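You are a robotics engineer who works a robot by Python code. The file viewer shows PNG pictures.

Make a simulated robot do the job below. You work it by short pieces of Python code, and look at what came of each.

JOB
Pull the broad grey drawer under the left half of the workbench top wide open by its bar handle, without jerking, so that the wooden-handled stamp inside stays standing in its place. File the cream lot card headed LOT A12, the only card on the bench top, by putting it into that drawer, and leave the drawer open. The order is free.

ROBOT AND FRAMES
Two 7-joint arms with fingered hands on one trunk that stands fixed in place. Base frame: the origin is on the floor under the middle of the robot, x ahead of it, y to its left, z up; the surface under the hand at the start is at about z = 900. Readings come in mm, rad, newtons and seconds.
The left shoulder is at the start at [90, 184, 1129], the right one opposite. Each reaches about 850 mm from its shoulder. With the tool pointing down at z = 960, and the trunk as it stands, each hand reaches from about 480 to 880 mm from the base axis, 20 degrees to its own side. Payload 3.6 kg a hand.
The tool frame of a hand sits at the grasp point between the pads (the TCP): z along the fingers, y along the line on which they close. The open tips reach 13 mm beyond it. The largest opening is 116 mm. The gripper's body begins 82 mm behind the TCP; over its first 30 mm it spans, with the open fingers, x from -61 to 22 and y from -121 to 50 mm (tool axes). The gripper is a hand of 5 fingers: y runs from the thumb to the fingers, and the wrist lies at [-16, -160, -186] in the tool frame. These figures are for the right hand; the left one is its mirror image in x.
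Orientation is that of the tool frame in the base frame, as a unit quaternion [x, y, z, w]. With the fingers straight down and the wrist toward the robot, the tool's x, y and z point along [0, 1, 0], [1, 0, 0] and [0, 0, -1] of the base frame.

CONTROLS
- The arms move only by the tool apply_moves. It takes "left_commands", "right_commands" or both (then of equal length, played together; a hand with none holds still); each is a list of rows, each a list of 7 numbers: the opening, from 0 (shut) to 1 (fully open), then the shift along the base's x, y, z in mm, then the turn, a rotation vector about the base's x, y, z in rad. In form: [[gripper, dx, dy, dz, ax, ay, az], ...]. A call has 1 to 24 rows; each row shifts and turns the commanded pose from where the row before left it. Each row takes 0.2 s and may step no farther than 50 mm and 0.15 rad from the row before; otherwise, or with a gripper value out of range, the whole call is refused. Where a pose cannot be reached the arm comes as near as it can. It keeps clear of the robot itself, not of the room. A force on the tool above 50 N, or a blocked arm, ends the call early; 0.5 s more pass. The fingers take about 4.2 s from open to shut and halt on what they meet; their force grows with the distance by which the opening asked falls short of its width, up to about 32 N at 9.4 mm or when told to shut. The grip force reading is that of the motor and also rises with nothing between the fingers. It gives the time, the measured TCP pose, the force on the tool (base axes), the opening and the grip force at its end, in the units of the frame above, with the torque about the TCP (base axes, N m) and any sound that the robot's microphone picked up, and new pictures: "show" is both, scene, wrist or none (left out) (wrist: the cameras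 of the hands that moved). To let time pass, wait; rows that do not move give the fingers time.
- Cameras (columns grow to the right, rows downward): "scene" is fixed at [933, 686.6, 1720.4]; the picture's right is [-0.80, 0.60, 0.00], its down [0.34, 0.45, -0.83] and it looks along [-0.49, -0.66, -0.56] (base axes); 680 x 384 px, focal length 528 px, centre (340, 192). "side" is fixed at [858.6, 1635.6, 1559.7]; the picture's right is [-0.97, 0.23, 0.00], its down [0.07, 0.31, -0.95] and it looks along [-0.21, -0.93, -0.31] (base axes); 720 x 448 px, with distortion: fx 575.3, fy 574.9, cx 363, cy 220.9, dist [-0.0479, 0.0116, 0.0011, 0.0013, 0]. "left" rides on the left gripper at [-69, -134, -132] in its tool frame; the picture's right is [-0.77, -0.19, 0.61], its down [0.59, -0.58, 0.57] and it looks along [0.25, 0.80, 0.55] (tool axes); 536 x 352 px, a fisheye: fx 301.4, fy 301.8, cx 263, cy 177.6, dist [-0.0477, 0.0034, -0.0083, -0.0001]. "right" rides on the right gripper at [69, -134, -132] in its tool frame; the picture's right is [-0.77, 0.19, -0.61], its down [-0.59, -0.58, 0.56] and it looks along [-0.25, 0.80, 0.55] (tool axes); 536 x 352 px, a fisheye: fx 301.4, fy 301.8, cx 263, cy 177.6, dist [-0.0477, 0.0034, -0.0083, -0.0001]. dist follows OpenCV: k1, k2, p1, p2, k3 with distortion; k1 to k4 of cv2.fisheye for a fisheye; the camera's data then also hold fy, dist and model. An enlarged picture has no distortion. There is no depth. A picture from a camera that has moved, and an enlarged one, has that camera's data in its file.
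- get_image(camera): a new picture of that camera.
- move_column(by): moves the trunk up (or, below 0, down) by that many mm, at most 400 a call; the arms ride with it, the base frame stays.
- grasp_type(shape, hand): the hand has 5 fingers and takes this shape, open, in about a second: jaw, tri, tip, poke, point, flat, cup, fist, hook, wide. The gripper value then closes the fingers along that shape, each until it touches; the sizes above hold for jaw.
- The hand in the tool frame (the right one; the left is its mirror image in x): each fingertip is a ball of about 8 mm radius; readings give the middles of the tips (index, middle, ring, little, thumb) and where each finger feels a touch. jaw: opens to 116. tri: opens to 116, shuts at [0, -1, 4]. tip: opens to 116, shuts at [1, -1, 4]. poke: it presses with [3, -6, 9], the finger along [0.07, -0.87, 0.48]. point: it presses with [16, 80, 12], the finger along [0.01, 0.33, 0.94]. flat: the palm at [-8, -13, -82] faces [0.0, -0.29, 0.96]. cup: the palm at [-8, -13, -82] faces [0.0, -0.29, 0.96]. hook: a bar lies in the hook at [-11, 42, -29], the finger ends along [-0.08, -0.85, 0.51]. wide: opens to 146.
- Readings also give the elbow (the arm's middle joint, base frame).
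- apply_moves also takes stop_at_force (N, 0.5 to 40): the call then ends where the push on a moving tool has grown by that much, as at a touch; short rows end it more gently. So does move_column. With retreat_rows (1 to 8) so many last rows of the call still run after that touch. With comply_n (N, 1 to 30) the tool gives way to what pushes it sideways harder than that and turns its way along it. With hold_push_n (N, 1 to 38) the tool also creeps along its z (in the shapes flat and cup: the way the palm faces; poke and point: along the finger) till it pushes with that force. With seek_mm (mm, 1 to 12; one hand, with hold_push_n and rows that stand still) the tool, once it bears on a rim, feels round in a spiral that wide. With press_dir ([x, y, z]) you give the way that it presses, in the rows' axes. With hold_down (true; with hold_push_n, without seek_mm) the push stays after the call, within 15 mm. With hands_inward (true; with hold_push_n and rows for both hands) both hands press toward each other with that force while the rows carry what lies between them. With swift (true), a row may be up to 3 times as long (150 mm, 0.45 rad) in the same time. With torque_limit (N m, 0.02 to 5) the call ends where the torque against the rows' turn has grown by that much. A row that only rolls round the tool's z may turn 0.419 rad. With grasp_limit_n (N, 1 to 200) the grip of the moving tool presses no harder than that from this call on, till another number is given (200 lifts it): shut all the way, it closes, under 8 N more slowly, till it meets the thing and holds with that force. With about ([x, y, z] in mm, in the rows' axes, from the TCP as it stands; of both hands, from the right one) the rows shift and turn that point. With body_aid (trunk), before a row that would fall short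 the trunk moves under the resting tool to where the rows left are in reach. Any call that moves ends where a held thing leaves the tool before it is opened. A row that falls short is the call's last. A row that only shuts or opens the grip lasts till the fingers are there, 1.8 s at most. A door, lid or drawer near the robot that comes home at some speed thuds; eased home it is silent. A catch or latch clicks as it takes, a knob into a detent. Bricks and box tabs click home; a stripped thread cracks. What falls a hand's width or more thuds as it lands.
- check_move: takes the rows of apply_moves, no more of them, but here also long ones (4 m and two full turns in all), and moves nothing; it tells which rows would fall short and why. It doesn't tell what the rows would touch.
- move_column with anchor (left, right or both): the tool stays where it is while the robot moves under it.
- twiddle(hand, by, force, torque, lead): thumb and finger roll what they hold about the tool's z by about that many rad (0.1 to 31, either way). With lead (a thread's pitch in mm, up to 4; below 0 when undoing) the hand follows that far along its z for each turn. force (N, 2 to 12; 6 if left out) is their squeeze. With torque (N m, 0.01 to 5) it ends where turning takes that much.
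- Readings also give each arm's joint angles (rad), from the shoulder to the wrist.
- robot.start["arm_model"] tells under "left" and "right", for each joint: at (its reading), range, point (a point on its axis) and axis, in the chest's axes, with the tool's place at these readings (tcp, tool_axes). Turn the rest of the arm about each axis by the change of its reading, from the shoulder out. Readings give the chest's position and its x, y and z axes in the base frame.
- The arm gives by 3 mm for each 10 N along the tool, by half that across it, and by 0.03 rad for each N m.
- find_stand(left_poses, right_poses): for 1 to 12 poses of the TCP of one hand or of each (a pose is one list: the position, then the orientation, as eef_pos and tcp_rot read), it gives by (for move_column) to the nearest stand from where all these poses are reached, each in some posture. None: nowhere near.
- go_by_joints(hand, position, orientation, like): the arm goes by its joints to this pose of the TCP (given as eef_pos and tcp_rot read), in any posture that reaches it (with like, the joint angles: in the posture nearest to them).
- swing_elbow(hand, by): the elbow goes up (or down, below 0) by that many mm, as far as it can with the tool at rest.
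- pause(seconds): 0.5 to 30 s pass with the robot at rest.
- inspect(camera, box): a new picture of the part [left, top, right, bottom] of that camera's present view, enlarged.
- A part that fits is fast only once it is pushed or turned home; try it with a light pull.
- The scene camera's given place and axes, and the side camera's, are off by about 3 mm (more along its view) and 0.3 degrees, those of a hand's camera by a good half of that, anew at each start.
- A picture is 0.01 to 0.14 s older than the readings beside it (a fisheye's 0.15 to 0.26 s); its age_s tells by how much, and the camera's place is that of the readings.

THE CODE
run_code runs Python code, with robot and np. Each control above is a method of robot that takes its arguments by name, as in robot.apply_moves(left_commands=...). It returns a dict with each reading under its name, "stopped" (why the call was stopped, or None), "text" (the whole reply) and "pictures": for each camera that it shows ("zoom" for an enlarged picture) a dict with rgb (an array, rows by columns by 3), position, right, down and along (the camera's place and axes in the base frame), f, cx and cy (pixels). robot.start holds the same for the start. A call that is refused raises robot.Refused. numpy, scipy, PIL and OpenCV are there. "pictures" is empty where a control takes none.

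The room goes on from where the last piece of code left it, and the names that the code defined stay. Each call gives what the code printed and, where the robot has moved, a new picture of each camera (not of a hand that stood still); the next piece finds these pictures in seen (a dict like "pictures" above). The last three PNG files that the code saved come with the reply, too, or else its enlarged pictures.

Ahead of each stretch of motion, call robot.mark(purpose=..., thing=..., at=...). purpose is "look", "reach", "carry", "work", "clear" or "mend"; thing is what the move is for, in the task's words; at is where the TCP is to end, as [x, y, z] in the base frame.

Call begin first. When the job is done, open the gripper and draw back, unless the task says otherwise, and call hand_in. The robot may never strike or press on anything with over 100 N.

Request:
begin()

```text
The code runs in /workdir/runs/start0.
time_s: 0.0
left_eef_pos: [587.5, -19.1, 1248.0]
left_tcp_rot: [0.707, 0.707, -0.001, -0.001]
left_ft_force: [-0.3, 0.7, 0.5]
left_moment: [-0.01, -0.03, 0.01]
left_finger_gap: 116.0
left_grip_force: 0.1
left_shape: jaw
left_fingertips: [[-9.1, 66.1, 4.6], [10.2, 66.0, 4.4], [27.8, 66.0, 0.2], [44.3, 66.2, -20.1], [0.4, -67.4, 4.2]]
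left_joint angles: [1.951, 0.539, -0.576, 1.429, 0.85, -2.011, 0.93]
left_elbow: [386.7, 199.4, 1229.5]
right_eef_pos: [415.6, -431.3, 1156.3]
right_tcp_rot: [0.707, 0.707, 0.0, 0.001]
right_ft_force: [-0.6, 0.0, 0.0]
right_moment: [0.01, 0.04, 0.02]
right_finger_gap: 115.9
right_grip_force: 0.1
right_shape: jaw
right_fingertips: [[9.1, 66.6, 4.4], [-10.2, 66.1, 5.3], [-27.9, 65.8, 0.1], [-43.8, 65.4, -19.3], [-0.6, -66.9, 4.4]]
right_joint angles: [1.028, 2.56, -0.815, 1.953, -0.723, 0.768, 3.011]
right_elbow: [-26.6, -402.2, 1313.9]
trunk travel left (down, up): [-302.0, 461.0]
chest position: [47.8, -0.7, 1109.6]
chest axes: [[0.9873, -0.0002, -0.1589], [0.0002, 1.0, 0.0003], [0.1589, -0.0003, 0.9873]]
at 0 s; pictures: scene, right, left, side
```

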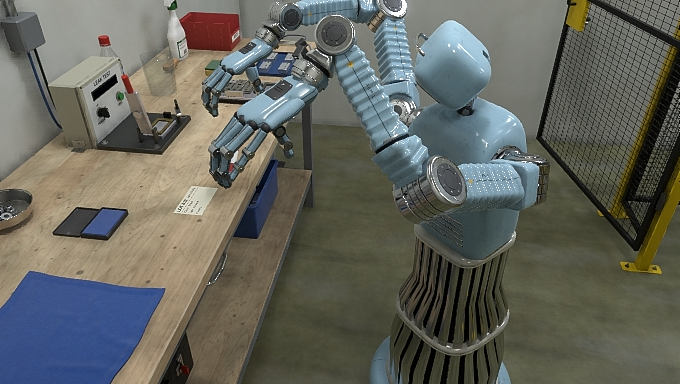

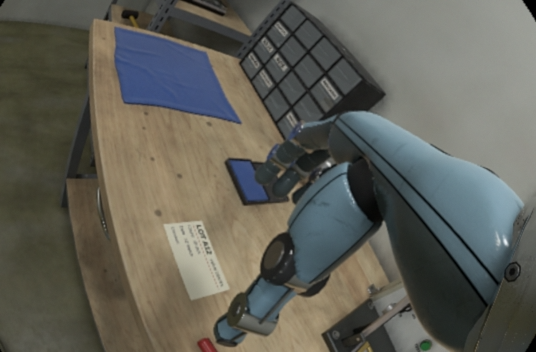

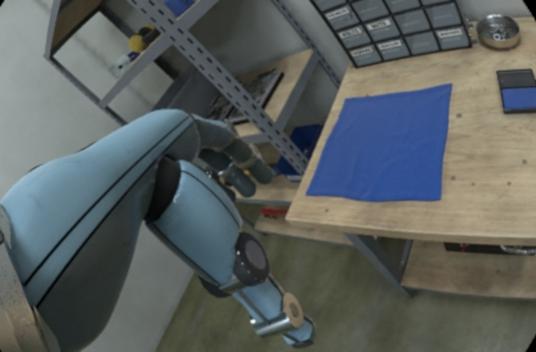

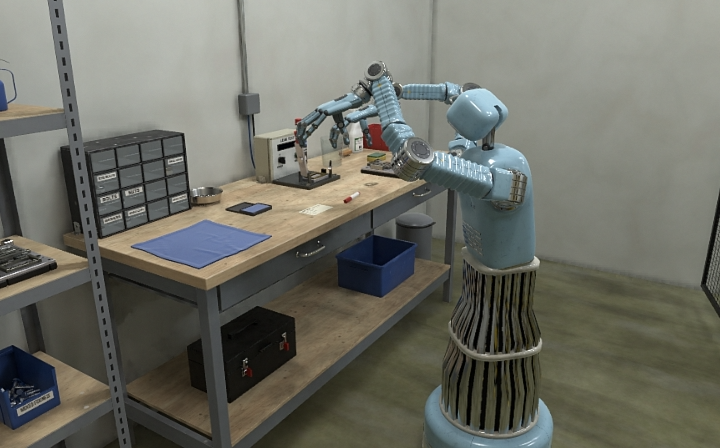

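```python
import json
print(robot.start.keys())
print(robot.start['arm_model'])
from PIL import Image
for k,p in robot.start['pictures'].items():
    print(k,{a:b for a,b in p.items() if a!='rgb'})
Z={}
def zoom(name,cam,box):
    r=robot.inspect(camera=cam,box=box)
    p=r['pictures']['zoom']; Z[name]=p
    Image.fromarray(p['rgb']).save(name+'.png')
    print(name,p['rgb'].shape,{a:b for a,b in p.items() if a!='rgb'})
    return p
zoom('s1','side',[200,170,440,330])
zoom('c1','scene',[150,160,290,300])
zoom('s2','side',[280,190,370,270])
```

```text
dict_keys(['stopped', 'text', 'time_s', 'left_eef_pos', 'left_tcp_rot', 'left_ft_force', 'left_moment', 'left_finger_gap', 'left_grip_force', 'left_shape', 'left_fingertips', 'left_joint angles', 'left_elbow', 'right_eef_pos', 'right_tcp_rot', 'right_ft_force', 'right_moment', 'right_finger_gap', 'right_grip_force', 'right_shape', 'right_fingertips', 'right_joint angles', 'right_elbow', 'trunk travel left (down, up)', 'chest position', 'chest axes', 'pictures', 'arm_model'])
{'left': {'at': [1.9511, 0.54, -0.57648, 1.43012, 0.85015, -2.0101, 0.93026], 'range': [[-1.15192, 2.96706], [-0.40143, 2.56563], [-2.56563, 2.56563], [0.03491, 2.51327], [-2.86234, 2.86234], [-2.00713, 2.00713], [-3.00197, 3.00197]], 'point': [[19.6, 124.9, 0.0], [38.3, 184.8, 26.4], [122.7, 196.1, 65.2], [314.1, 200.6, 174.3], [335.1, 140.3, 246.8], [322.9, -1.8, 381.1], [369.0, -1.8, 351.2]], 'axis': [[0.0, -0.9554, -0.2952], [-0.3715, -0.2741, 0.8871], [-0.9018, -0.1207, -0.4149], [0.3876, -0.6505, -0.6532], [0.0627, 0.7255, -0.6853], [-0.4353, -0.598, -0.6729], [-0.8395, -0.0004, 0.5434]], 'slides': [False, False, False, False, False, False, False], 'tcp': [510.4, -17.9, 222.4], 'tool_axes': [[-0.0005, 1.0, -0.0002], [0.9875, 0.0006, 0.1579], [0.1579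, -0.0001, -0.9875]]}, 'right': {'at': [1.02782, 2.56005, -0.81594, 1.9532, -0.72326, 0.76725, 3.00999], 'range': [[-1.15192, 2.96706], [-0.40143, 2.56563], [-2.56563, 2.56563], [0.03491, 2.51327], [-2.86234, 2.86234], [-2.00713, 2.00713], [-3.00197, 3.00197]], 'point': [[19.6, -124.2, 0.1], [36.8, -189.4, 9.4], [-14.1, -249.3, 60.2], [-108.7, -399.4, 190.8], [-24.2, -428.9, 227.3], [167.3, -446.6, 264.1], [213.5, -446.6, 234.2]], 'axis': [[-0.0001, -0.9552, 0.2958], [-0.5164, -0.2532, -0.818], [-0.5447, -0.64, 0.542], [-0.0766, 0.6815, 0.7278], [0.9781, -0.0904, 0.1876], [0.0707, 0.9915, 0.109], [0.84, -0.0002, -0.5426]], 'slides': [False, False, False, False, False, False, False], 'tcp': [355.0, -430.5, 105.5], 'tool_axes': [[-0.0005, 1.0, -0.0012], [0.9873, 0.0007, 0.1588], [0.1588, -0.0011, -0.9873]]}}
scene {'position': array([ 933. ,  686.6, 1720.4]), 'right': array([-0.8022,  0.597 ,  0.    ]), 'down': array([ 0.336 ,  0.4515, -0.8266]), 'along': array([-0.4935, -0.6631, -0.5628]), 'f': 527.5, 'cx': 340.0, 'cy': 192.0, 'age_s': 0.046}
right {'position': array([ 281.8, -361.8, 1288.2]), 'right': array([ 0.1883, -0.7687,  0.6114]), 'down': array([-0.5771, -0.5902, -0.5645]), 'along': array([ 0.7947, -0.2466, -0.5547]), 'f': 301.4, 'cx': 263.0, 'cy': 177.6, 'fy': 301.8, 'dist': array([-0.0477,  0.0034, -0.0083, -0.0001]), 'model': 'fisheye', 'age_s': 0.19}
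left {'position': array([ 454.1,  -87.4, 1380.3]), 'right': array([-0.1875, -0.7701, -0.6097]), 'down': array([-0.5793,  0.588 , -0.5645]), 'along': array([ 0.7932,  0.2474, -0.5563]), 'f': 301.4, 'cx': 263.0, 'cy': 177.6, 'fy': 301.8, 'dist': array([-0.0477,  0.0034, -0.0083, -0.0001]), 'model': 'fisheye', 'age_s': 0.17}
side {'position': array([ 858.6, 1635.6, 1559.7]), 'right': array([-0.9744,  0.225 ,  0.    ]), 'down': array([ 0.0705,  0.3052, -0.9497]), 'along': array([-0.2136, -0.9253, -0.3132]), 'f': 575.3, 'cx': 363.0, 'cy': 220.9, 'fy': 574.9, 'dist': array([-0.0479,  0.0116,  0.0011,  0.0013,  0.    ]), 'model': 'radial', 'age_s': 0.016}
s1 (450, 720, 3) {'position': array([ 858.6, 1635.6, 1559.7]), 'right': array([-0.9744,  0.225 ,  0.    ]), 'down': array([ 0.0705,  0.3052, -0.9497]), 'along': array([-0.2136, -0.9253, -0.3132]), 'f': 1608.2, 'cx': 481.4, 'cy': 143.2, 'age_s': 0.016}
c1 (384, 680, 3) {'position': array([ 933. ,  686.6, 1720.4]), 'right': array([-0.8022,  0.597 ,  0.    ]), 'down': array([ 0.336 ,  0.4515, -0.8266]), 'along': array([-0.4935, -0.6631, -0.5628]), 'f': 1446.9, 'cx': 669.1, 'cy': 87.8, 'age_s': 0.046}
s2 (450, 720, 3) {'position': array([ 858.6, 1635.6, 1559.7]), 'right': array([-0.9744,  0.225 ,  0.    ]), 'down': array([ 0.0705,  0.3052, -0.9497]), 'along': array([-0.2136, -0.9253, -0.3132]), 'f': 3229.8, 'cx': 573.7, 'cy': 173.9, 'age_s': 0.016}
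at 0 s; pictures: s1.png, c1.png, s2.png
```

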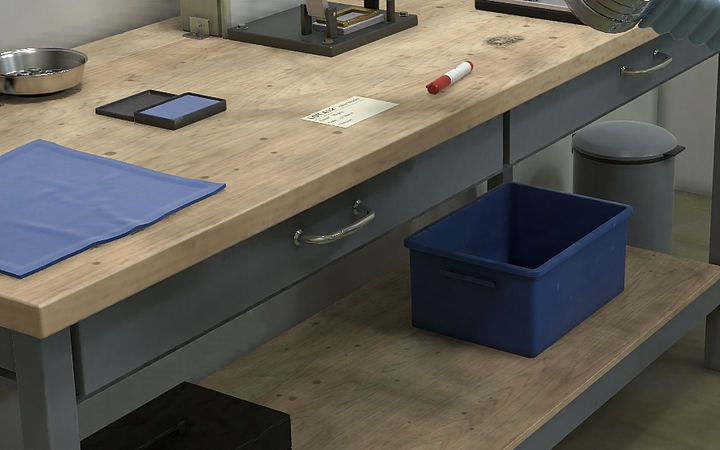

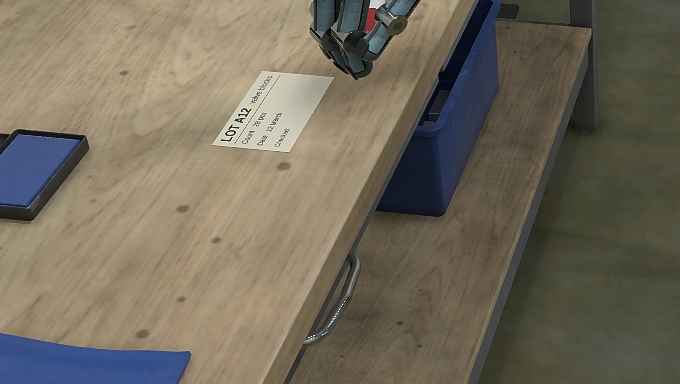

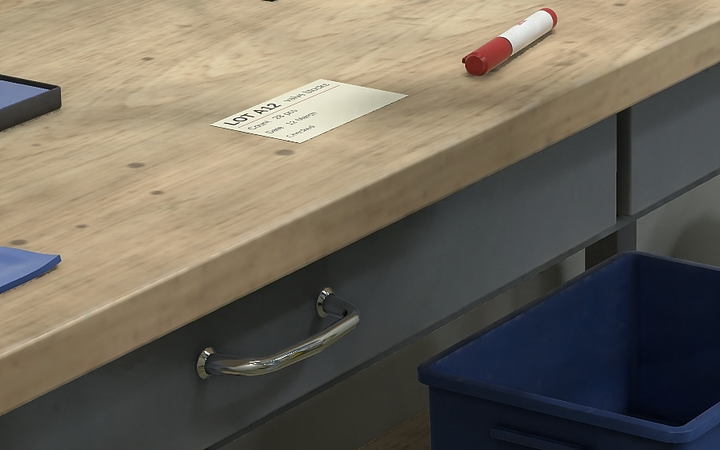

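```python
zoom('r1','right',[60,160,260,320])
zoom('c2','scene',[165,175,235,225])
zoom('s3','side',[290,232,338,264])
```

```text
r1 (536, 536, 3) {'position': array([ 281.8, -361.8, 1288.2]), 'right': array([ 0.1883, -0.7687,  0.6114]), 'down': array([-0.5771, -0.5902, -0.5645]), 'along': array([ 0.7947, -0.2466, -0.5547]), 'f': 577.3, 'cx': 541.5, 'cy': 98.8, 'age_s': 0.19}
c2 (384, 680, 3) {'position': array([ 933. ,  686.6, 1720.4]), 'right': array([-0.8022,  0.597 ,  0.    ]), 'down': array([ 0.336 ,  0.4515, -0.8266]), 'along': array([-0.4935, -0.6631, -0.5628]), 'f': 4051.3, 'cx': 1415.2, 'cy': 130.6, 'age_s': 0.046}
s3 (450, 720, 3) {'position': array([ 858.6, 1635.6, 1559.7]), 'right': array([-0.9744,  0.225 ,  0.    ]), 'down': array([ 0.0705,  0.3052, -0.9497]), 'along': array([-0.2136, -0.9253, -0.3132]), 'f': 8091.4, 'cx': 1050.2, 'cy': -156.8, 'age_s': 0.016}
at 0 s; pictures: r1.png, c2.png, s3.png
```

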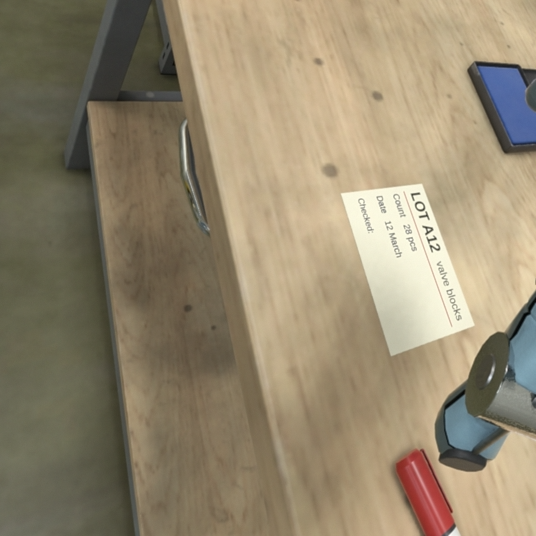

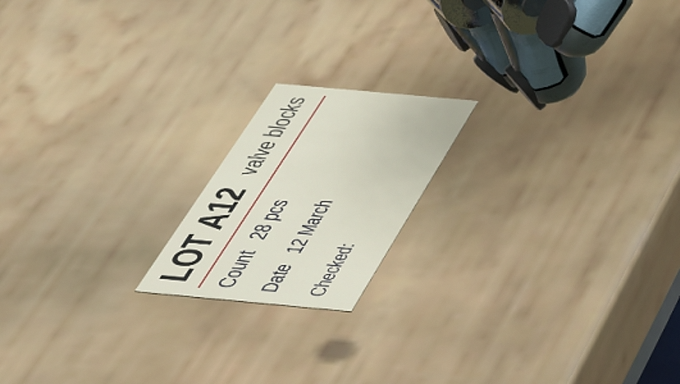

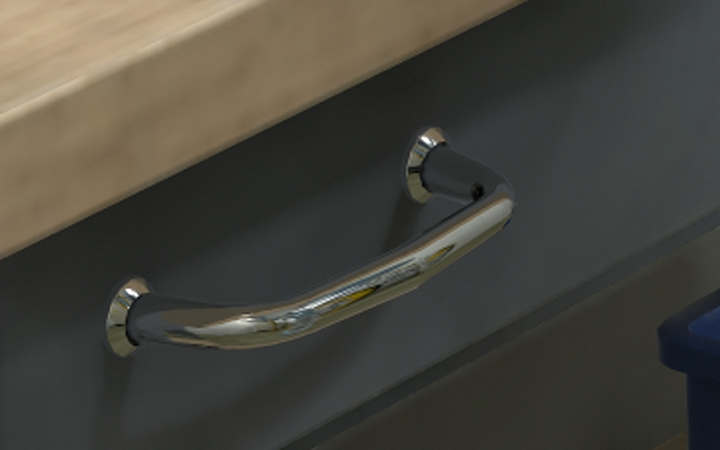

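```python
import cv2
def ray(p,u,v):
    if p.get('model')=='fisheye':
        K=np.array([[p['f'],0,p['cx']],[0,p['fy'],p['cy']],[0,0,1]])
        xy=cv2.fisheye.undistortPoints(np.array([[[u,v]]],float),K,np.array(p['dist']))[0,0]
    elif p.get('model')=='radial':
        K=np.array([[p['f'],0,p['cx']],[0,p['fy'],p['cy']],[0,0,1]])
        xy=cv2.undistortPoints(np.array([[[u,v]]],float),K,np.array(p['dist']))[0,0]
    else: xy=[(u-p['cx'])/p['f'],(v-p['cy'])/p['f']]
    d=np.array(p['right'])*xy[0]+np.array(p['down'])*xy[1]+np.array(p['along'])
    return np.array(p['position']),d/np.linalg.norm(d)
def proj(p,X):
    d=np.array(X,float)-p['position']
    c=np.array([d@p['right'],d@p['down'],d@p['along']])
    if p.get('model') in('fisheye','radial'):
        K=np.array([[p['f'],0,p['cx']],[0,p['fy'],p['cy']],[0,0,1]])
        if p['model']=='fisheye':
            return cv2.fisheye.projectPoints(c.reshape(1,1,3),np.zeros(3),np.zeros(3),K,np.array(p['dist']))[0][0,0]
        return cv2.projectPoints(c.reshape(1,1,3),np.zeros(3),np.zeros(3),K,np.array(p['dist']))[0][0,0]
    return np.array([p['cx']+p['f']*c[0]/c[2],p['cy']+p['f']*c[1]/c[2]])
def tri(*obs):
    A=np.zeros((3,3));b=np.zeros(3);R=[]
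    for p,u,v in obs:
        o,d=ray(p,u,v);M=np.eye(3)-np.outer(d,d);A+=M;b+=M@o;R.append((o,M))
    X=np.linalg.solve(A,b)
    return X.round(1),[round(float(np.linalg.norm(M@(X-o))),1) for o,M in R]
def plane(p,u,v,val,ax=2):
    o,d=ray(p,u,v);return (o+d*(val-o[ax])/d[ax]).round(1)
c2,s2,r1,c1,s1,s3=[Z[k] for k in('c2','s2','r1','c1','s1','s3')]
for a,b,c in [((135,291),(210,124),(423,184)),((276,84),(323,79),(474,325)),((478,101),(408,95),(391,355)),((353,311),(299,143),(341,193))]:
    print(tri((c2,*a),(s2,*b),(r1,*c)),tri((c2,*a),(r1,*c)))
print('knot',tri((c2,337,350),(s2,285,152),(r1,330,171)))
```

```text
(array([ 624.5, -452.5,  905. ]), [2.0, 5.0, 4.8]) (array([ 621.6, -452. ,  904.6]), [2.6, 2.6])
(array([ 534.2, -540.6,  905.7]), [2.3, 4.4, 5.3]) (array([ 531.9, -540. ,  905.4]), [3.4, 3.4])
(array([ 481.3, -486.7,  906.3]), [2.1, 5.8, 5.5]) (array([ 478.2, -486. ,  906.3]), [2.9, 2.9])
(array([ 570.9, -397.7,  905.2]), [2.4, 5.8, 5.1]) (array([ 567.4, -397.2,  905.2]), [2.5, 2.5])
knot (array([ 583.2, -381.4,  904.7]), [2.0, 5.3, 5.3])
at 0 s; pictures: none, as the robot has not moved
```

```python
S=robot.start['pictures']
for z in (900,905):
    print(z)
    print('edge s1',[plane(s1,u,v,z) for u,v in[(41,307),(300,183),(500,89)]])
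    print('edge c1',[plane(c1,u,v,z) for u,v in[(259,383),(355,200),(462,0)]])
    print('edge r1',[plane(r1,u,v,z) for u,v in[(178,0),(236,260),(297,535)]])
    print('card',[plane(c2,u,v,z) for u,v in[(135,291),(276,84),(478,101),(353,311)]])
    print('card',[plane(r1,u,v,z) for u,v in[(423,184),(474,325),(391,355),(341,193)]])
    print('card',[plane(s2,u,v,z) for u,v in[(210,124),(323,79),(408,95),(299,143)]])
zoom('c3','scene',[185,240,255,296])
zoom('r2','right',[80,175,140,245])
zoom('l1','left',[270,150,536,352])
```

```text
900
edge s1 [array([955.8,  97.4, 900. ]), array([ 658.9, -212.3,  900. ]), array([ 325.5, -553.3,  900. ])]
edge c1 [array([ 711.4, -143.6,  900. ]), array([ 549.2, -305. ,  900. ]), array([ 294.4, -555.2,  900. ])]
edge r1 [array([ 638.6, -206. ,  900. ]), array([ 481.9, -363.5,  900. ]), array([ 369.1, -476.7,  900. ])]
card [array([ 620.7, -462.1,  900. ]), array([ 530. , -553.2,  900. ]), array([ 475.6, -498.9,  900. ]), array([ 566. , -407.3,  900. ])]
card [array([ 622.9, -451.2,  900. ]), array([ 532.2, -539.5,  900. ]), array([ 478.8, -485.8,  900. ]), array([ 568.8, -396.1,  900. ])]
card [array([ 626.6, -475.6,  900. ]), array([ 534.8, -565.1,  900. ]), array([ 482.5, -512.5,  900. ]), array([ 573.6, -419.5,  900. ])]
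905
edge s1 [array([955.1, 109. , 905. ]), array([ 660.4, -198.3,  905. ]), array([ 329.5, -536.7,  905. ])]
edge c1 [array([ 712.7, -138.6,  905. ]), array([ 551.5, -298.9,  905. ]), array([ 298.2, -547.6,  905. ])]
edge r1 [array([ 634., -208.,  905.]), array([ 479.3, -363.5,  905. ]), array([ 368. , -475.2,  905. ])]
card [array([ 622.6, -455.1,  905. ]), array([ 532.5, -545.7,  905. ]), array([ 478.4, -491.6,  905. ]), array([ 568.3, -400.7,  905. ])]
card [array([ 618.5, -450.1,  905. ]), array([ 529. , -537.3,  905. ]), array([ 476.3, -484.2,  905. ]), array([ 565.1, -395.7,  905. ])]
card [array([ 628.4, -459.6,  905. ]), array([ 537.2, -548.4,  905. ]), array([ 485.3, -496.2,  905. ]), array([ 575.7, -403.9,  905. ])]
c3 (384, 680, 3) {'position': array([ 933. ,  686.6, 1720.4]), 'right': array([-0.8022,  0.597 ,  0.    ]), 'down': array([ 0.336 ,  0.4515, -0.8266]), 'along': array([-0.4935, -0.6631, -0.5628]), 'f': 3617.3, 'cx': 1162.9, 'cy': -329.1, 'age_s': 0.046}
r2 (536, 536, 3) {'position': array([ 281.8, -361.8, 1288.2]), 'right': array([ 0.1883, -0.7687,  0.6114]), 'down': array([-0.5771, -0.5902, -0.5645]), 'along': array([ 0.7947, -0.2466, -0.5547]), 'f': 1830.3, 'cx': 1334.8, 'cy': 31.1, 'age_s': 0.19}
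l1 (536, 536, 3) {'position': array([ 454.1,  -87.4, 1380.3]), 'right': array([-0.1875, -0.7701, -0.6097]), 'down': array([-0.5793,  0.588 , -0.5645]), 'along': array([ 0.7932,  0.2474, -0.5563]), 'f': 234.4, 'cx': 33.1, 'cy': 33.1, 'age_s': 0.17}
at 0 s; pictures: c3.png, r2.png, l1.png
```

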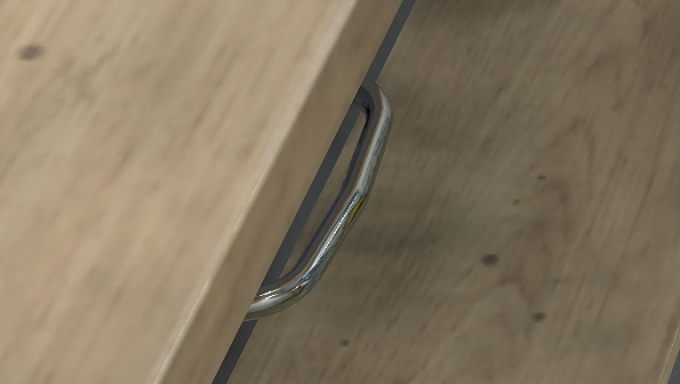

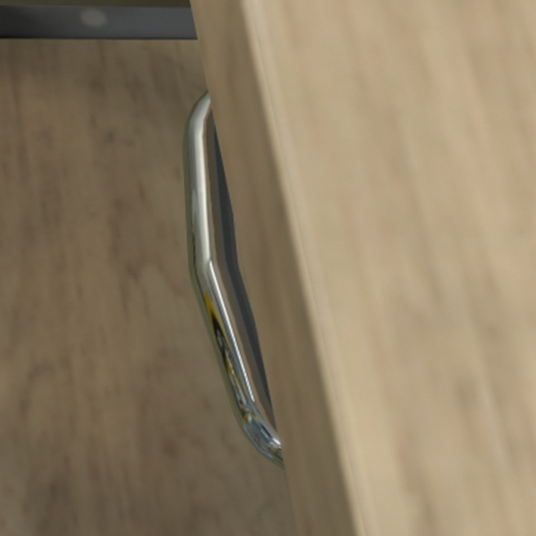

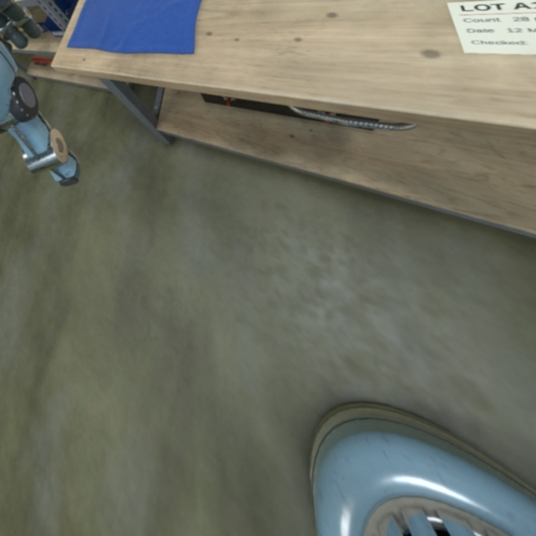

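```python
s=np.sqrt(.5)
B=np.array([[s,s,0],[-s,s,0],[0,0,1]])  # columns: a (into bench), b (left), z
def toB(X): return (B.T@np.array(X,float)).round(1)
def toW(X): return B@np.array(X,float)
def planeB(p,u,v,val,ax=2):
    o,d=ray(p,u,v);o=B.T@o;d=B.T@d;return (o+d*(val-o[ax])/d[ax]).round(1)
c3,r2,l1=Z['c3'],Z['r2'],Z['l1']
X,e=tri((c3,357,190),(r2,213,268),(s3,405,268));print('mid',toB(X),e)
X,e=tri((c3,357,190),(r2,213,268));print('mid',toB(X),e)
X,e=tri((c3,357,190),(s3,405,268));print('mid',toB(X),e)
X,e=tri((c3,378,108),(s3,495,200));print('far corner',toB(X),e)
X,e=tri((c3,298,286),(s3,240,326));print('near corner',toB(X),e)
for a in (610,615,620,625,630):
    print(a,'roses',planeB(s3,128,316,a,0),planeB(s3,427,164,a,0),'drawer corners',planeB(s1,83,397,a,0),planeB(s1,503,165,a,0))
print('top lower edge',[planeB(s1,u,v,600,0) for u,v in[(41,338),(41,307)]],planeB(s3,0,258,600,0),planeB(s3,525,0,600,0),planeB(s3,0,122,600,0))
print('cams',[ (k,toB(p['position'])) for k,p in S.items()])
print('tcp',toB(robot.start['left_eef_pos']),toB(robot.start['right_eef_pos']))
print('marker',planeB(s2,476,64,912),planeB(s2,548,17,912),planeB(r1,412,462,912))
print('pad',[planeB(s1,u,v,905) for u,v in[(96,113),(172,130),(226,110)]])
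print('cloth',[planeB(s1,u,v,905) for u,v in[(226,187),(20,277),(40,140)]])
print('edge l1',[planeB(l1,u,v,903) for u,v in[(53,66),(535,124)]])
```

```text
mid [615.2 202.1 805. ] [3.4, 4.5, 5.8]
mid [612.4 199.8 806.7] [2.2, 2.2]
mid [617.  203.  806.2] [4.1, 4.1]
far corner [622.  159.1 809.1] [2.5, 2.5]
near corner [620.7 262.5 810.9] [7.4, 7.4]
610 roses [610.  330.8 835.4] [610.  208.2 835.9] drawer corners [610.  697.1 778.4] [ 610.  -151.7  787.5]
615 roses [615.  324.6 832.3] [615.  201.4 832.7] drawer corners [615.  692.5 775. ] [ 615.  -160.   784.2]
620 roses [620.  318.4 829.2] [620.  194.7 829.6] drawer corners [620.  687.9 771.6] [ 620.  -168.2  780.9]
625 roses [625.  312.3 826.1] [625.  188.  826.5] drawer corners [625.  683.3 768.3] [ 625.  -176.5  777.5]
630 roses [630.  306.1 822.9] [630.  181.3 823.4] drawer corners [630.  678.7 764.9] [ 630.  -184.8  774.2]
top lower edge [array([600. , 754.6, 871.7]), array([600. , 750.9, 904. ])] [600.  389.8 872. ] [600.  177.9 873. ] [600.  387.6 905.3]
cams [('scene', array([ 174.2, 1145.2, 1720.4])), ('right', array([ 455.1,  -56.6, 1288.2])), ('left', array([ 382.9,  259.3, 1380.3])), ('side', array([-549.4, 1763.7, 1559.7]))]
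tcp [ 428.9  401.9 1248. ] [ 598.8  -11.1 1156.3]
marker [683.2 -77.2 912. ] [ 707.  -210.5  912. ] [667.2 -70.8 912. ]
pad [array([1023.5,  249. ,  905. ]), array([882.1, 251.2, 905. ]), array([880.8, 143.3, 905. ])]
cloth [array([673.6, 385.1, 905. ]), array([673.7, 710.1, 905. ]), array([999.2, 374.8, 905. ])]
edge l1 [array([594.8, 731. , 903. ]), array([600.3,  96. , 903. ])]
at 0 s; pictures: none, as the robot has not moved
```

```python
print(proj(S['left'],toW([615,205,806])),proj(S['left'],toW([720,60,905])))
zoom('l2','left',[470,215,536,281])
zoom('s4','side',[185,255,285,325])
zoom('s5','side',[340,185,460,260])
```

```text
[522.68067336 248.88267425] [584.36398824 171.22549865]
l2 (536, 536, 3) {'position': array([ 454.1,  -87.4, 1380.3]), 'right': array([-0.1875, -0.7701, -0.6097]), 'down': array([-0.5793,  0.588 , -0.5645]), 'along': array([ 0.7932,  0.2474, -0.5563]), 'f': 778.1, 'cx': -665.9, 'cy': -19.7, 'age_s': 0.17}
s4 (450, 720, 3) {'position': array([ 858.6, 1635.6, 1559.7]), 'right': array([-0.9744,  0.225 ,  0.    ]), 'down': array([ 0.0705,  0.3052, -0.9497]), 'along': array([-0.2136, -0.9253, -0.3132]), 'f': 3666.5, 'cx': 1180.1, 'cy': -217.9, 'age_s': 0.016}
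s5 (450, 720, 3) {'position': array([ 858.6, 1635.6, 1559.7]), 'right': array([-0.9744,  0.225 ,  0.    ]), 'down': array([ 0.0705,  0.3052, -0.9497]), 'along': array([-0.2136, -0.9253, -0.3132]), 'f': 3445.8, 'cx': 138.2, 'cy': 215.7, 'age_s': 0.016}
at 0 s; pictures: l2.png, s4.png, s5.png
```

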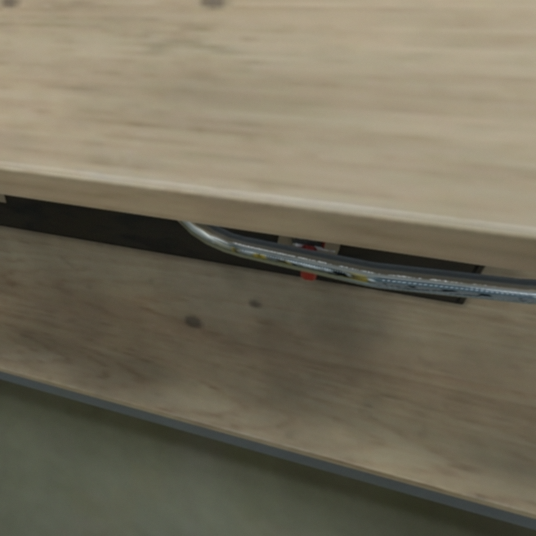

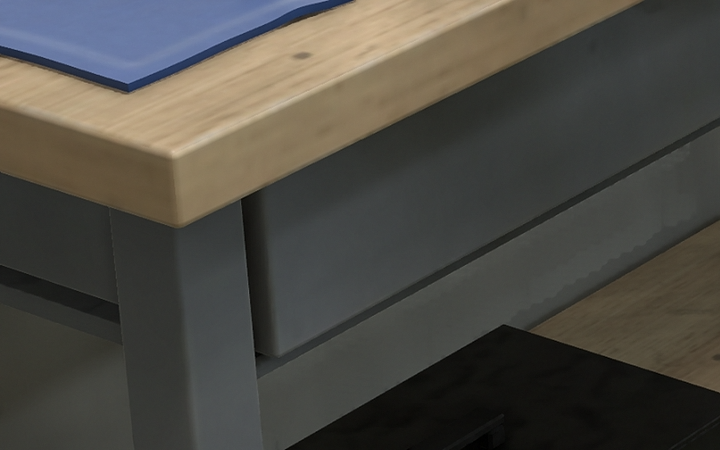

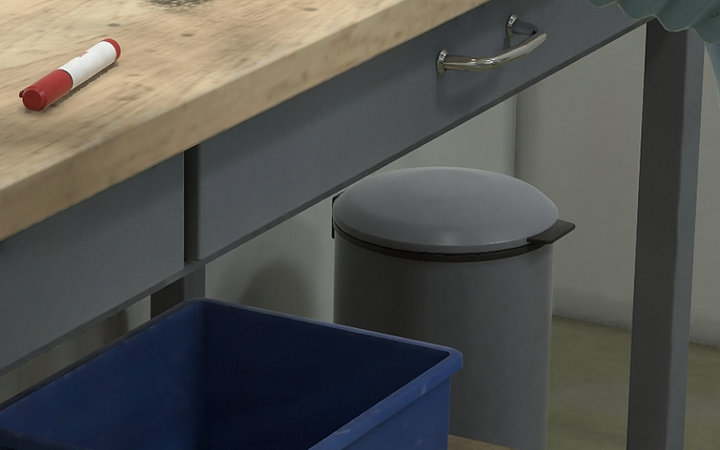

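```python
from scipy.optimize import least_squares
from scipy.spatial.transform import Rotation as Rot
l2,s4,s5=Z['l2'],Z['s4'],Z['s5']
camof={'c':'scene','s':'side','r':'right','l':'left'}
obs={
 'k1':[('c2',135,291),('s2',210,124),('r1',423,184),('l1',447,2)],
 'k2':[('c2',276,84),('s2',323,79),('r1',474,325)],
 'k3':[('c2',478,101),('s2',408,95),('r1',391,355)],
 'k4':[('c2',353,311),('s2',299,143),('r1',341,193),('l1',464,53)],
 'knot':[('c2',337,350),('s2',285,152),('r1',330,171),('l1',430,54)],
 'knot2':[('c1',182,209),('s2',136,165),('r1',377,96),('l1',388,15)],
 'knot3':[('c1',216,240),('s2',157,192),('r1',318,61),('l1',298,39)],
 'knot4':[('c1',143,333),('c3',30,51),('s2',17,242)],
 'vertex':[('c3',357,190),('r2',213,268),('s3',405,269),('l2',375,277)],
 'corner':[('s4',174,155),('l1',53,66)],
}
def adj(p,x):
    q=dict(p);R=Rot.from_rotvec(x[3:]).as_matrix()
    q['position']=p['position']+x[:3]
    for k in('right','down','along'):q[k]=R@p[k]
    return q
names=list(obs);cams='csrl'
X0=np.concatenate([tri(*[(Z[n],u,v) for n,u,v in obs[k]])[0] for k in names])
def res(x):
    r=[]
    for i,c in enumerate(cams):
        sc=1 if c in 'cs' else .55
        r+=list(x[6*i:6*i+3]/(2.5*sc))+list(x[6*i+3:6*i+6]/(0.0035*sc))
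    for j,k in enumerate(names):
        X=x[24+3*j:27+3*j]
        for n,u,v in obs[k]:
            i=cams.index(n[0]);p=adj(Z[n],x[6*i:6*i+6])
            sg=max(1.0,p['f']/2500)*(2 if k in('vertex','corner') else 1)
            r+=list((proj(p,X)-[u,v])/sg)
        if k not in('vertex',): r.append((X[2]-x[-1])/0.5)
    return np.array(r)
sol=least_squares(res,np.r_[np.zeros(24),X0,903],x_scale='jac')
x=sol.x;print(sol.cost,x[:24].reshape(4,6).round(4),x[-1])
for j,k in enumerate(names):print(k,toB(x[24+3*j:27+3*j]))
CX={c:x[6*i:6*i+6] for i,c in enumerate(cams)}
A={n:adj(p,CX[n[0]]) for n,p in Z.items()}
zt=x[-1]
print('edge s1',[planeB(A['s1'],u,v,zt) for u,v in[(41,307),(300,183),(500,89)]])
print('edge c1',[planeB(A['c1'],u,v,zt) for u,v in[(259,383),(355,200),(462,0)]])
print('edge r1',[planeB(A['r1'],u,v,zt) for u,v in[(178,0),(236,260),(297,535)]])
for a in (630,640,650,660):
    print(a,'roses',planeB(A['s3'],128,316,a,0),planeB(A['s3'],427,164,a,0),'drawer corners',planeB(A['s4'],275,357,a,0),planeB(A['s5'],183,268,a,0))
```

```text
8282.406227289152 [[ 2.87177e+01  2.15348e+01  5.22700e+00 -5.40000e-03 -1.11000e-02
  -2.52000e-02]
 [-2.15966e+01 -1.83708e+01 -2.32330e+00  5.40000e-03 -6.80000e-03
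   1.00000e-04]
 [-2.99160e+00 -4.08730e+00 -2.83390e+00 -9.00000e-04  4.50000e-03
  -9.20000e-03]
 [ 8.37600e-01  3.13020e+00  1.95570e+00  2.00000e-04  3.00000e-04
   6.50000e-03]] 892.6267603521695
k1 [763.1 116.4 893. ]
k2 [760.4 -14.7 892.8]
k3 [683.5 -12.9 892.6]
k4 [685.2 117.7 892.5]
knot [682.7 138.7 892.3]
knot2 [753.9 191.  891.5]
knot3 [702.6 247.1 893.1]
knot4 [715.5 296.6 893. ]
vertex [616.5 199.3 788. ]
corner [599.1 728.9 892.9]
edge s1 [array([601.1, 726.1, 892.6]), array([603.7, 306.7, 892.6]), array([ 602. , -154.2,  892.6])]
edge c1 [array([607.9, 416.2, 892.6]), array([600.9, 184.5, 892.6]), array([ 587.7, -175.8,  892.6])]
edge r1 [array([601.4, 300.7, 892.6]), array([600.2,  77.2, 892.6]), array([599.2, -84.1, 892.6])]
630 roses [630.  282.6 808.4] [630.  157.7 807.8] drawer corners [630.  654.  754.5] [ 630.  -206.3  751.9]
640 roses [640.  270.3 802.1] [640.  144.3 801.4] drawer corners [640.  644.8 747.7] [ 640.  -222.7  745.1]
650 roses [650.  258.  795.7] [650.  131.  795.1] drawer corners [650.  635.7 740.9] [ 650.  -239.1  738.3]
660 roses [660.  245.7 789.4] [660.  117.6 788.8] drawer corners [660.  626.5 734.1] [ 660.  -255.6  731.5]
at 0 s; pictures: none, as the robot has not moved
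```

```python
for k in names:
    print(k,[planeB(Z[n],u,v,903) for n,u,v in obs[k]])
```

```text
k1 [array([763.5, 115.9, 903. ]), array([773.3, 114.4, 903. ]), array([757.2, 120. , 903. ]), array([757.5, 118.2, 903. ])]
k2 [array([763.8, -12.2, 903. ]), array([771.7, -13.3, 903. ]), array([755.5,  -5.6, 903. ])]
k3 [array([687.2, -12.2, 903. ]), array([697.9, -13.1, 903. ]), array([680.3,  -5.4, 903. ])]
k4 [array([686.4, 116. , 903. ]), array([696.5, 116.5, 903. ]), array([680.5, 120.7, 903. ]), array([679.8, 118.6, 903. ])]
knot [array([683.9, 137.5, 903. ]), array([692.6, 137.2, 903. ]), array([677.1, 140.6, 903. ]), array([677. , 139.8, 903. ])]
knot2 [array([751.2, 211. , 903. ]), array([758.6, 211.2, 903. ]), array([743.4, 213.2, 903. ]), array([739.7, 162.9, 903. ])]
knot3 [array([704.1, 247.2, 903. ]), array([711.8, 247.3, 903. ]), array([697., 250., 903.]), array([697.7, 248.2, 903. ])]
knot4 [array([716. , 365.2, 903. ]), array([704.2, 247. , 903. ]), array([723.5, 367.6, 903. ])]
vertex [array([568.4, 298.8, 903. ]), array([579.1, 148. , 903. ]), array([467. , 409.2, 903. ]), array([570. , 208.9, 903. ])]
corner [array([602.9, 749.4, 903. ]), array([594.8, 731. , 903. ])]
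at 0 s; pictures: none, as the robot has not moved
```

```python
obs['knot2']=obs['knot2'][:3];obs['knot4']=[obs['knot4'][0],obs['knot4'][2]]
X0=np.concatenate([tri(*[(Z[n],u,v) for n,u,v in obs[k]])[0] for k in names])
sol=least_squares(res,np.r_[np.zeros(24),X0,903],x_scale='jac')
x=sol.x;print(sol.cost,x[:24].reshape(4,6).round(4),x[-1])
for j,k in enumerate(names):print(k,toB(x[24+3*j:27+3*j]))
CX={c:x[6*i:6*i+6] for i,c in enumerate(cams)}
A={n:adj(p,CX[n[0]]) for n,p in Z.items()}
zt=x[-1]
print('edge s1',[planeB(A['s1'],u,v,zt) for u,v in[(41,307),(300,183),(500,89)]])
print('edge c1',[planeB(A['c1'],u,v,zt) for u,v in[(259,383),(355,200),(462,0)]])
print('edge r1',[planeB(A['r1'],u,v,zt) for u,v in[(178,0),(236,260),(297,535)]])
for a in (630,640,650,660):
    print(a,'roses',planeB(A['s3'],128,316,a,0),planeB(A['s3'],427,164,a,0),'drawer corners',planeB(A['s4'],275,357,a,0),planeB(A['s5'],183,268,a,0))
print('under',planeB(A['s3'],0,258,598,0),planeB(A['s3'],525,0,598,0))
Sa={k:adj(p,CX[{'scene':'c','side':'s','right':'r','left':'l'}[k]]) for k,p in S.items()}
zoom('s6','side',[380,70,600,448])
zoom('c4','scene',[190,10,340,200])
zoom('s7','side',[285,55,445,175])
```

```text
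11.859574617431187 [[-1.5160e-01  6.8650e-01 -9.9590e-01  2.9000e-03 -1.2000e-03 -1.9000e-03]
 [-1.4062e+00 -3.3100e-01  2.0040e-01  2.9000e-03 -1.0000e-04 -3.1000e-03]
 [-7.3300e-01 -7.0730e-01  3.0210e-01 -6.0000e-04  6.0000e-04 -4.0000e-04]
 [ 1.2043e+00  5.9970e-01 -6.1400e-02  9.0000e-04 -1.7000e-03  5.0000e-04]] 900.3660936744933
k1 [758.8 119.8 900.4]
k2 [757.7  -6.9 900.4]
k3 [682.   -6.5 900.5]
k4 [682.  120.4 900.4]
knot [679.3 141.3 900.2]
knot2 [746.2 214.2 900.2]
knot3 [699.2 250.7 900.4]
knot4 [712.2 368.5 900.3]
vertex [611.9 200.6 800.7]
corner [596.2 747.  900.2]
edge s1 [array([593.7, 748.4, 900.4]), array([599.7, 324.4, 900.4]), array([ 601.7, -145.5,  900.4])]
edge c1 [array([599.5, 407.1, 900.4]), array([598.1, 180.2, 900.4]), array([ 593.6, -173.2,  900.4])]
edge r1 [array([597.2, 304.2, 900.4]), array([597.8,  82.2, 900.4]), array([598. , -77.5, 900.4])]
630 roses [630.  294.3 813.4] [630.  168.3 813.3] drawer corners [630.  668.  757.5] [ 630.  -200.1  758.7]
640 roses [640.  281.8 807.1] [640.  154.7 807. ] drawer corners [640.  658.7 750.7] [ 640.  -216.7  751.9]
650 roses [650.  269.4 800.8] [650.  141.2 800.7] drawer corners [650.  649.4 743.9] [ 650.  -233.3  745.1]
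660 roses [660.  257.  794.4] [660.  127.7 794.4] drawer corners [660.  640.1 737.1] [ 660.  -250.   738.3]
under [598.  381.1 864.3] [598.  167.5 864.5]
s6 (450, 720, 3) {'position': array([ 858.6, 1635.6, 1559.7]), 'right': array([-0.9744,  0.225 ,  0.    ]), 'down': array([ 0.0705,  0.3052, -0.9497]), 'along': array([-0.2136, -0.9253, -0.3132]), 'f': 676.4, 'cx': 278.7, 'cy': 179.5, 'age_s': 0.016}
c4 (384, 680, 3) {'position': array([ 933. ,  686.6, 1720.4]), 'right': array([-0.8022,  0.597 ,  0.    ]), 'down': array([ 0.336 ,  0.4515, -0.8266]), 'along': array([-0.4935, -0.6631, -0.5628]), 'f': 1066.1, 'cx': 491.6, 'cy': 367.8, 'age_s': 0.046}
s7 (450, 720, 3) {'position': array([ 858.6, 1635.6, 1559.7]), 'right': array([-0.9744,  0.225 ,  0.    ]), 'down': array([ 0.0705,  0.3052, -0.9497]), 'along': array([-0.2136, -0.9253, -0.3132]), 'f': 2137.6, 'cx': 352.9, 'cy': 620.7, 'age_s': 0.016}
at 0 s; pictures: s6.png, c4.png, s7.png
```

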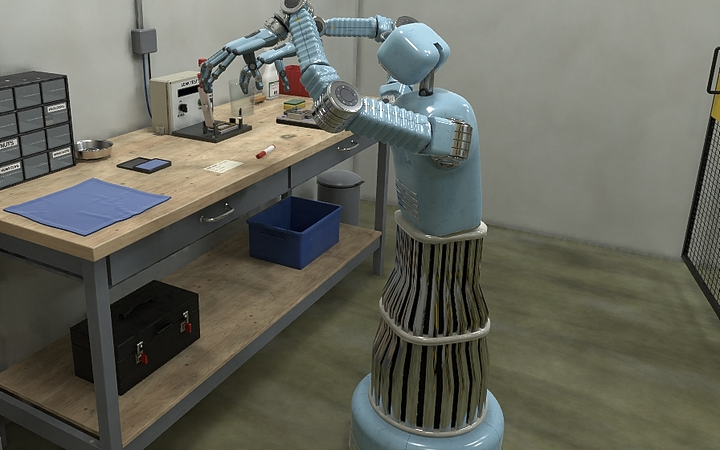

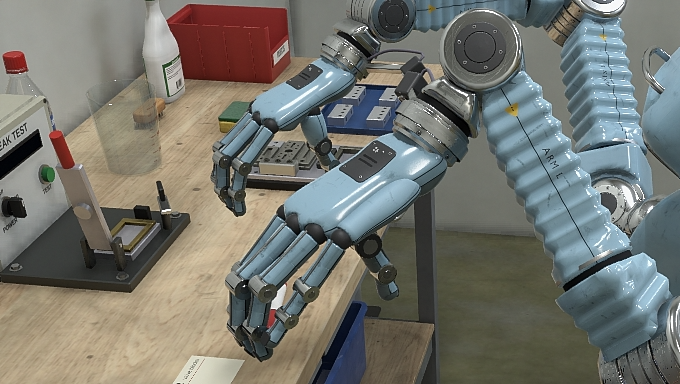

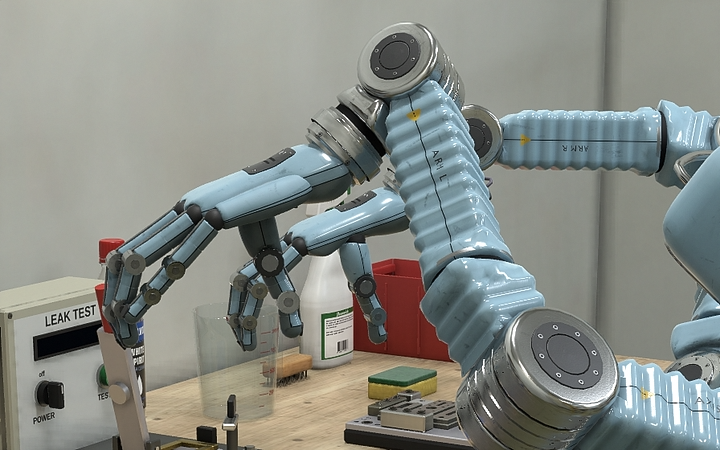

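```python
st=robot.start
def RB(y,z):
    y=np.array(y,float);z=np.array(z,float);z/=np.linalg.norm(z);y-=z*(y@z);y/=np.linalg.norm(y)
    return Rot.from_matrix(B@np.c_[np.cross(y,z),y,z])
def yaw(R,d): return Rot.from_rotvec([0,0,np.radians(d)])*R
def under(t,yw=0):
    t=np.radians(t);return yaw(RB([np.sin(t),0,-np.cos(t)],[np.cos(t),0,np.sin(t)]),yw)
def over(t,yw=0):
    t=np.radians(t);return yaw(RB([np.sin(t),0,np.cos(t)],[np.cos(t),0,-np.sin(t)]),yw)
def pose(P,R): return list(map(float,toW(P)))+list(map(float,R.as_quat()))
for nm,R in [('under0',under(0)),('under15',under(15)),('under10 yaw-15',under(10,-15)),('over30',over(30)),('over30y',over(30,-20))]:
    for h in('left','right'):
        for aa in ([560,612,500,400,310],[560,612,500,400,310,230]):
            r=robot.find_stand(**{h+'_poses':[pose([a,205,801],R) for a in aa]})
            print(nm,h,aa[-1],r['text'][:200].replace('\n',' | '))
```

```text
under0 left 310 by: 0.0
under0 left 230 by: None
under0 right 310 by: 0.0
under0 right 230 by: 0.0
under15 left 310 by: 0.0
under15 left 230 by: None
under15 right 310 by: 0.0
under15 right 230 by: 200.0
under10 yaw-15 left 310 by: 0.0
under10 yaw-15 left 230 by: None
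under10 yaw-15 right 310 by: 0.0
under10 yaw-15 right 230 by: 0.0
over30 left 310 by: -100.0
over30 left 230 by: -100.0
over30 right 310 by: 0.0
over30 right 230 by: None
over30y left 310 by: -100.0
over30y left 230 by: -100.0
over30y right 310 by: -200.0
over30y right 230 by: None
at 0 s; pictures: scene, side
```

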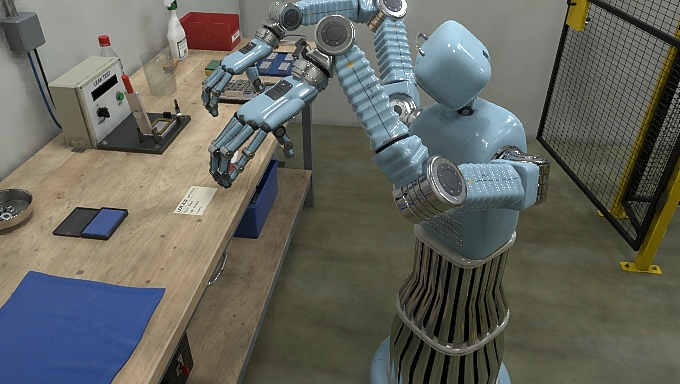

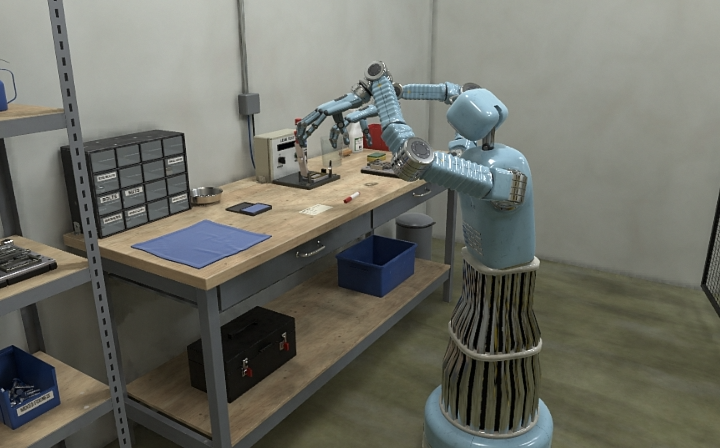

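```python
p=zoom('s8','side',[290,60,400,155])
p=adj(p,CX['s'])
from PIL import ImageDraw
def grid(p,pos,R,name,xs=0):
    im=Image.fromarray(p['rgb']).resize((p['rgb'].shape[1]*2,p['rgb'].shape[0]*2),Image.LANCZOS);d=ImageDraw.Draw(im)
    for y in range(-200,101,20):
        for z in range(-240,21,20):
            u=proj(p,np.array(pos)+R.apply([xs,y,z]))*2
            d.ellipse([u[0]-2,u[1]-2,u[0]+2,u[1]+2],fill='red' if (y==0 or z==0) else ('lime' if y%100==0 or z%100==0 else 'yellow'))
    im.save(name)
grid(p,st['left_eef_pos'],Rot.from_quat(st['left_tcp_rot']),'g.png')
```

```text
s8 (450, 720, 3) {'position': array([ 858.6, 1635.6, 1559.7]), 'right': array([-0.9744,  0.225 ,  0.    ]), 'down': array([ 0.0705,  0.3052, -0.9497]), 'along': array([-0.2136, -0.9253, -0.3132]), 'f': 2697.1, 'cx': 445.1, 'cy': 759.4, 'age_s': 0.016}
at 0 s; pictures: s8.png, g.png
```

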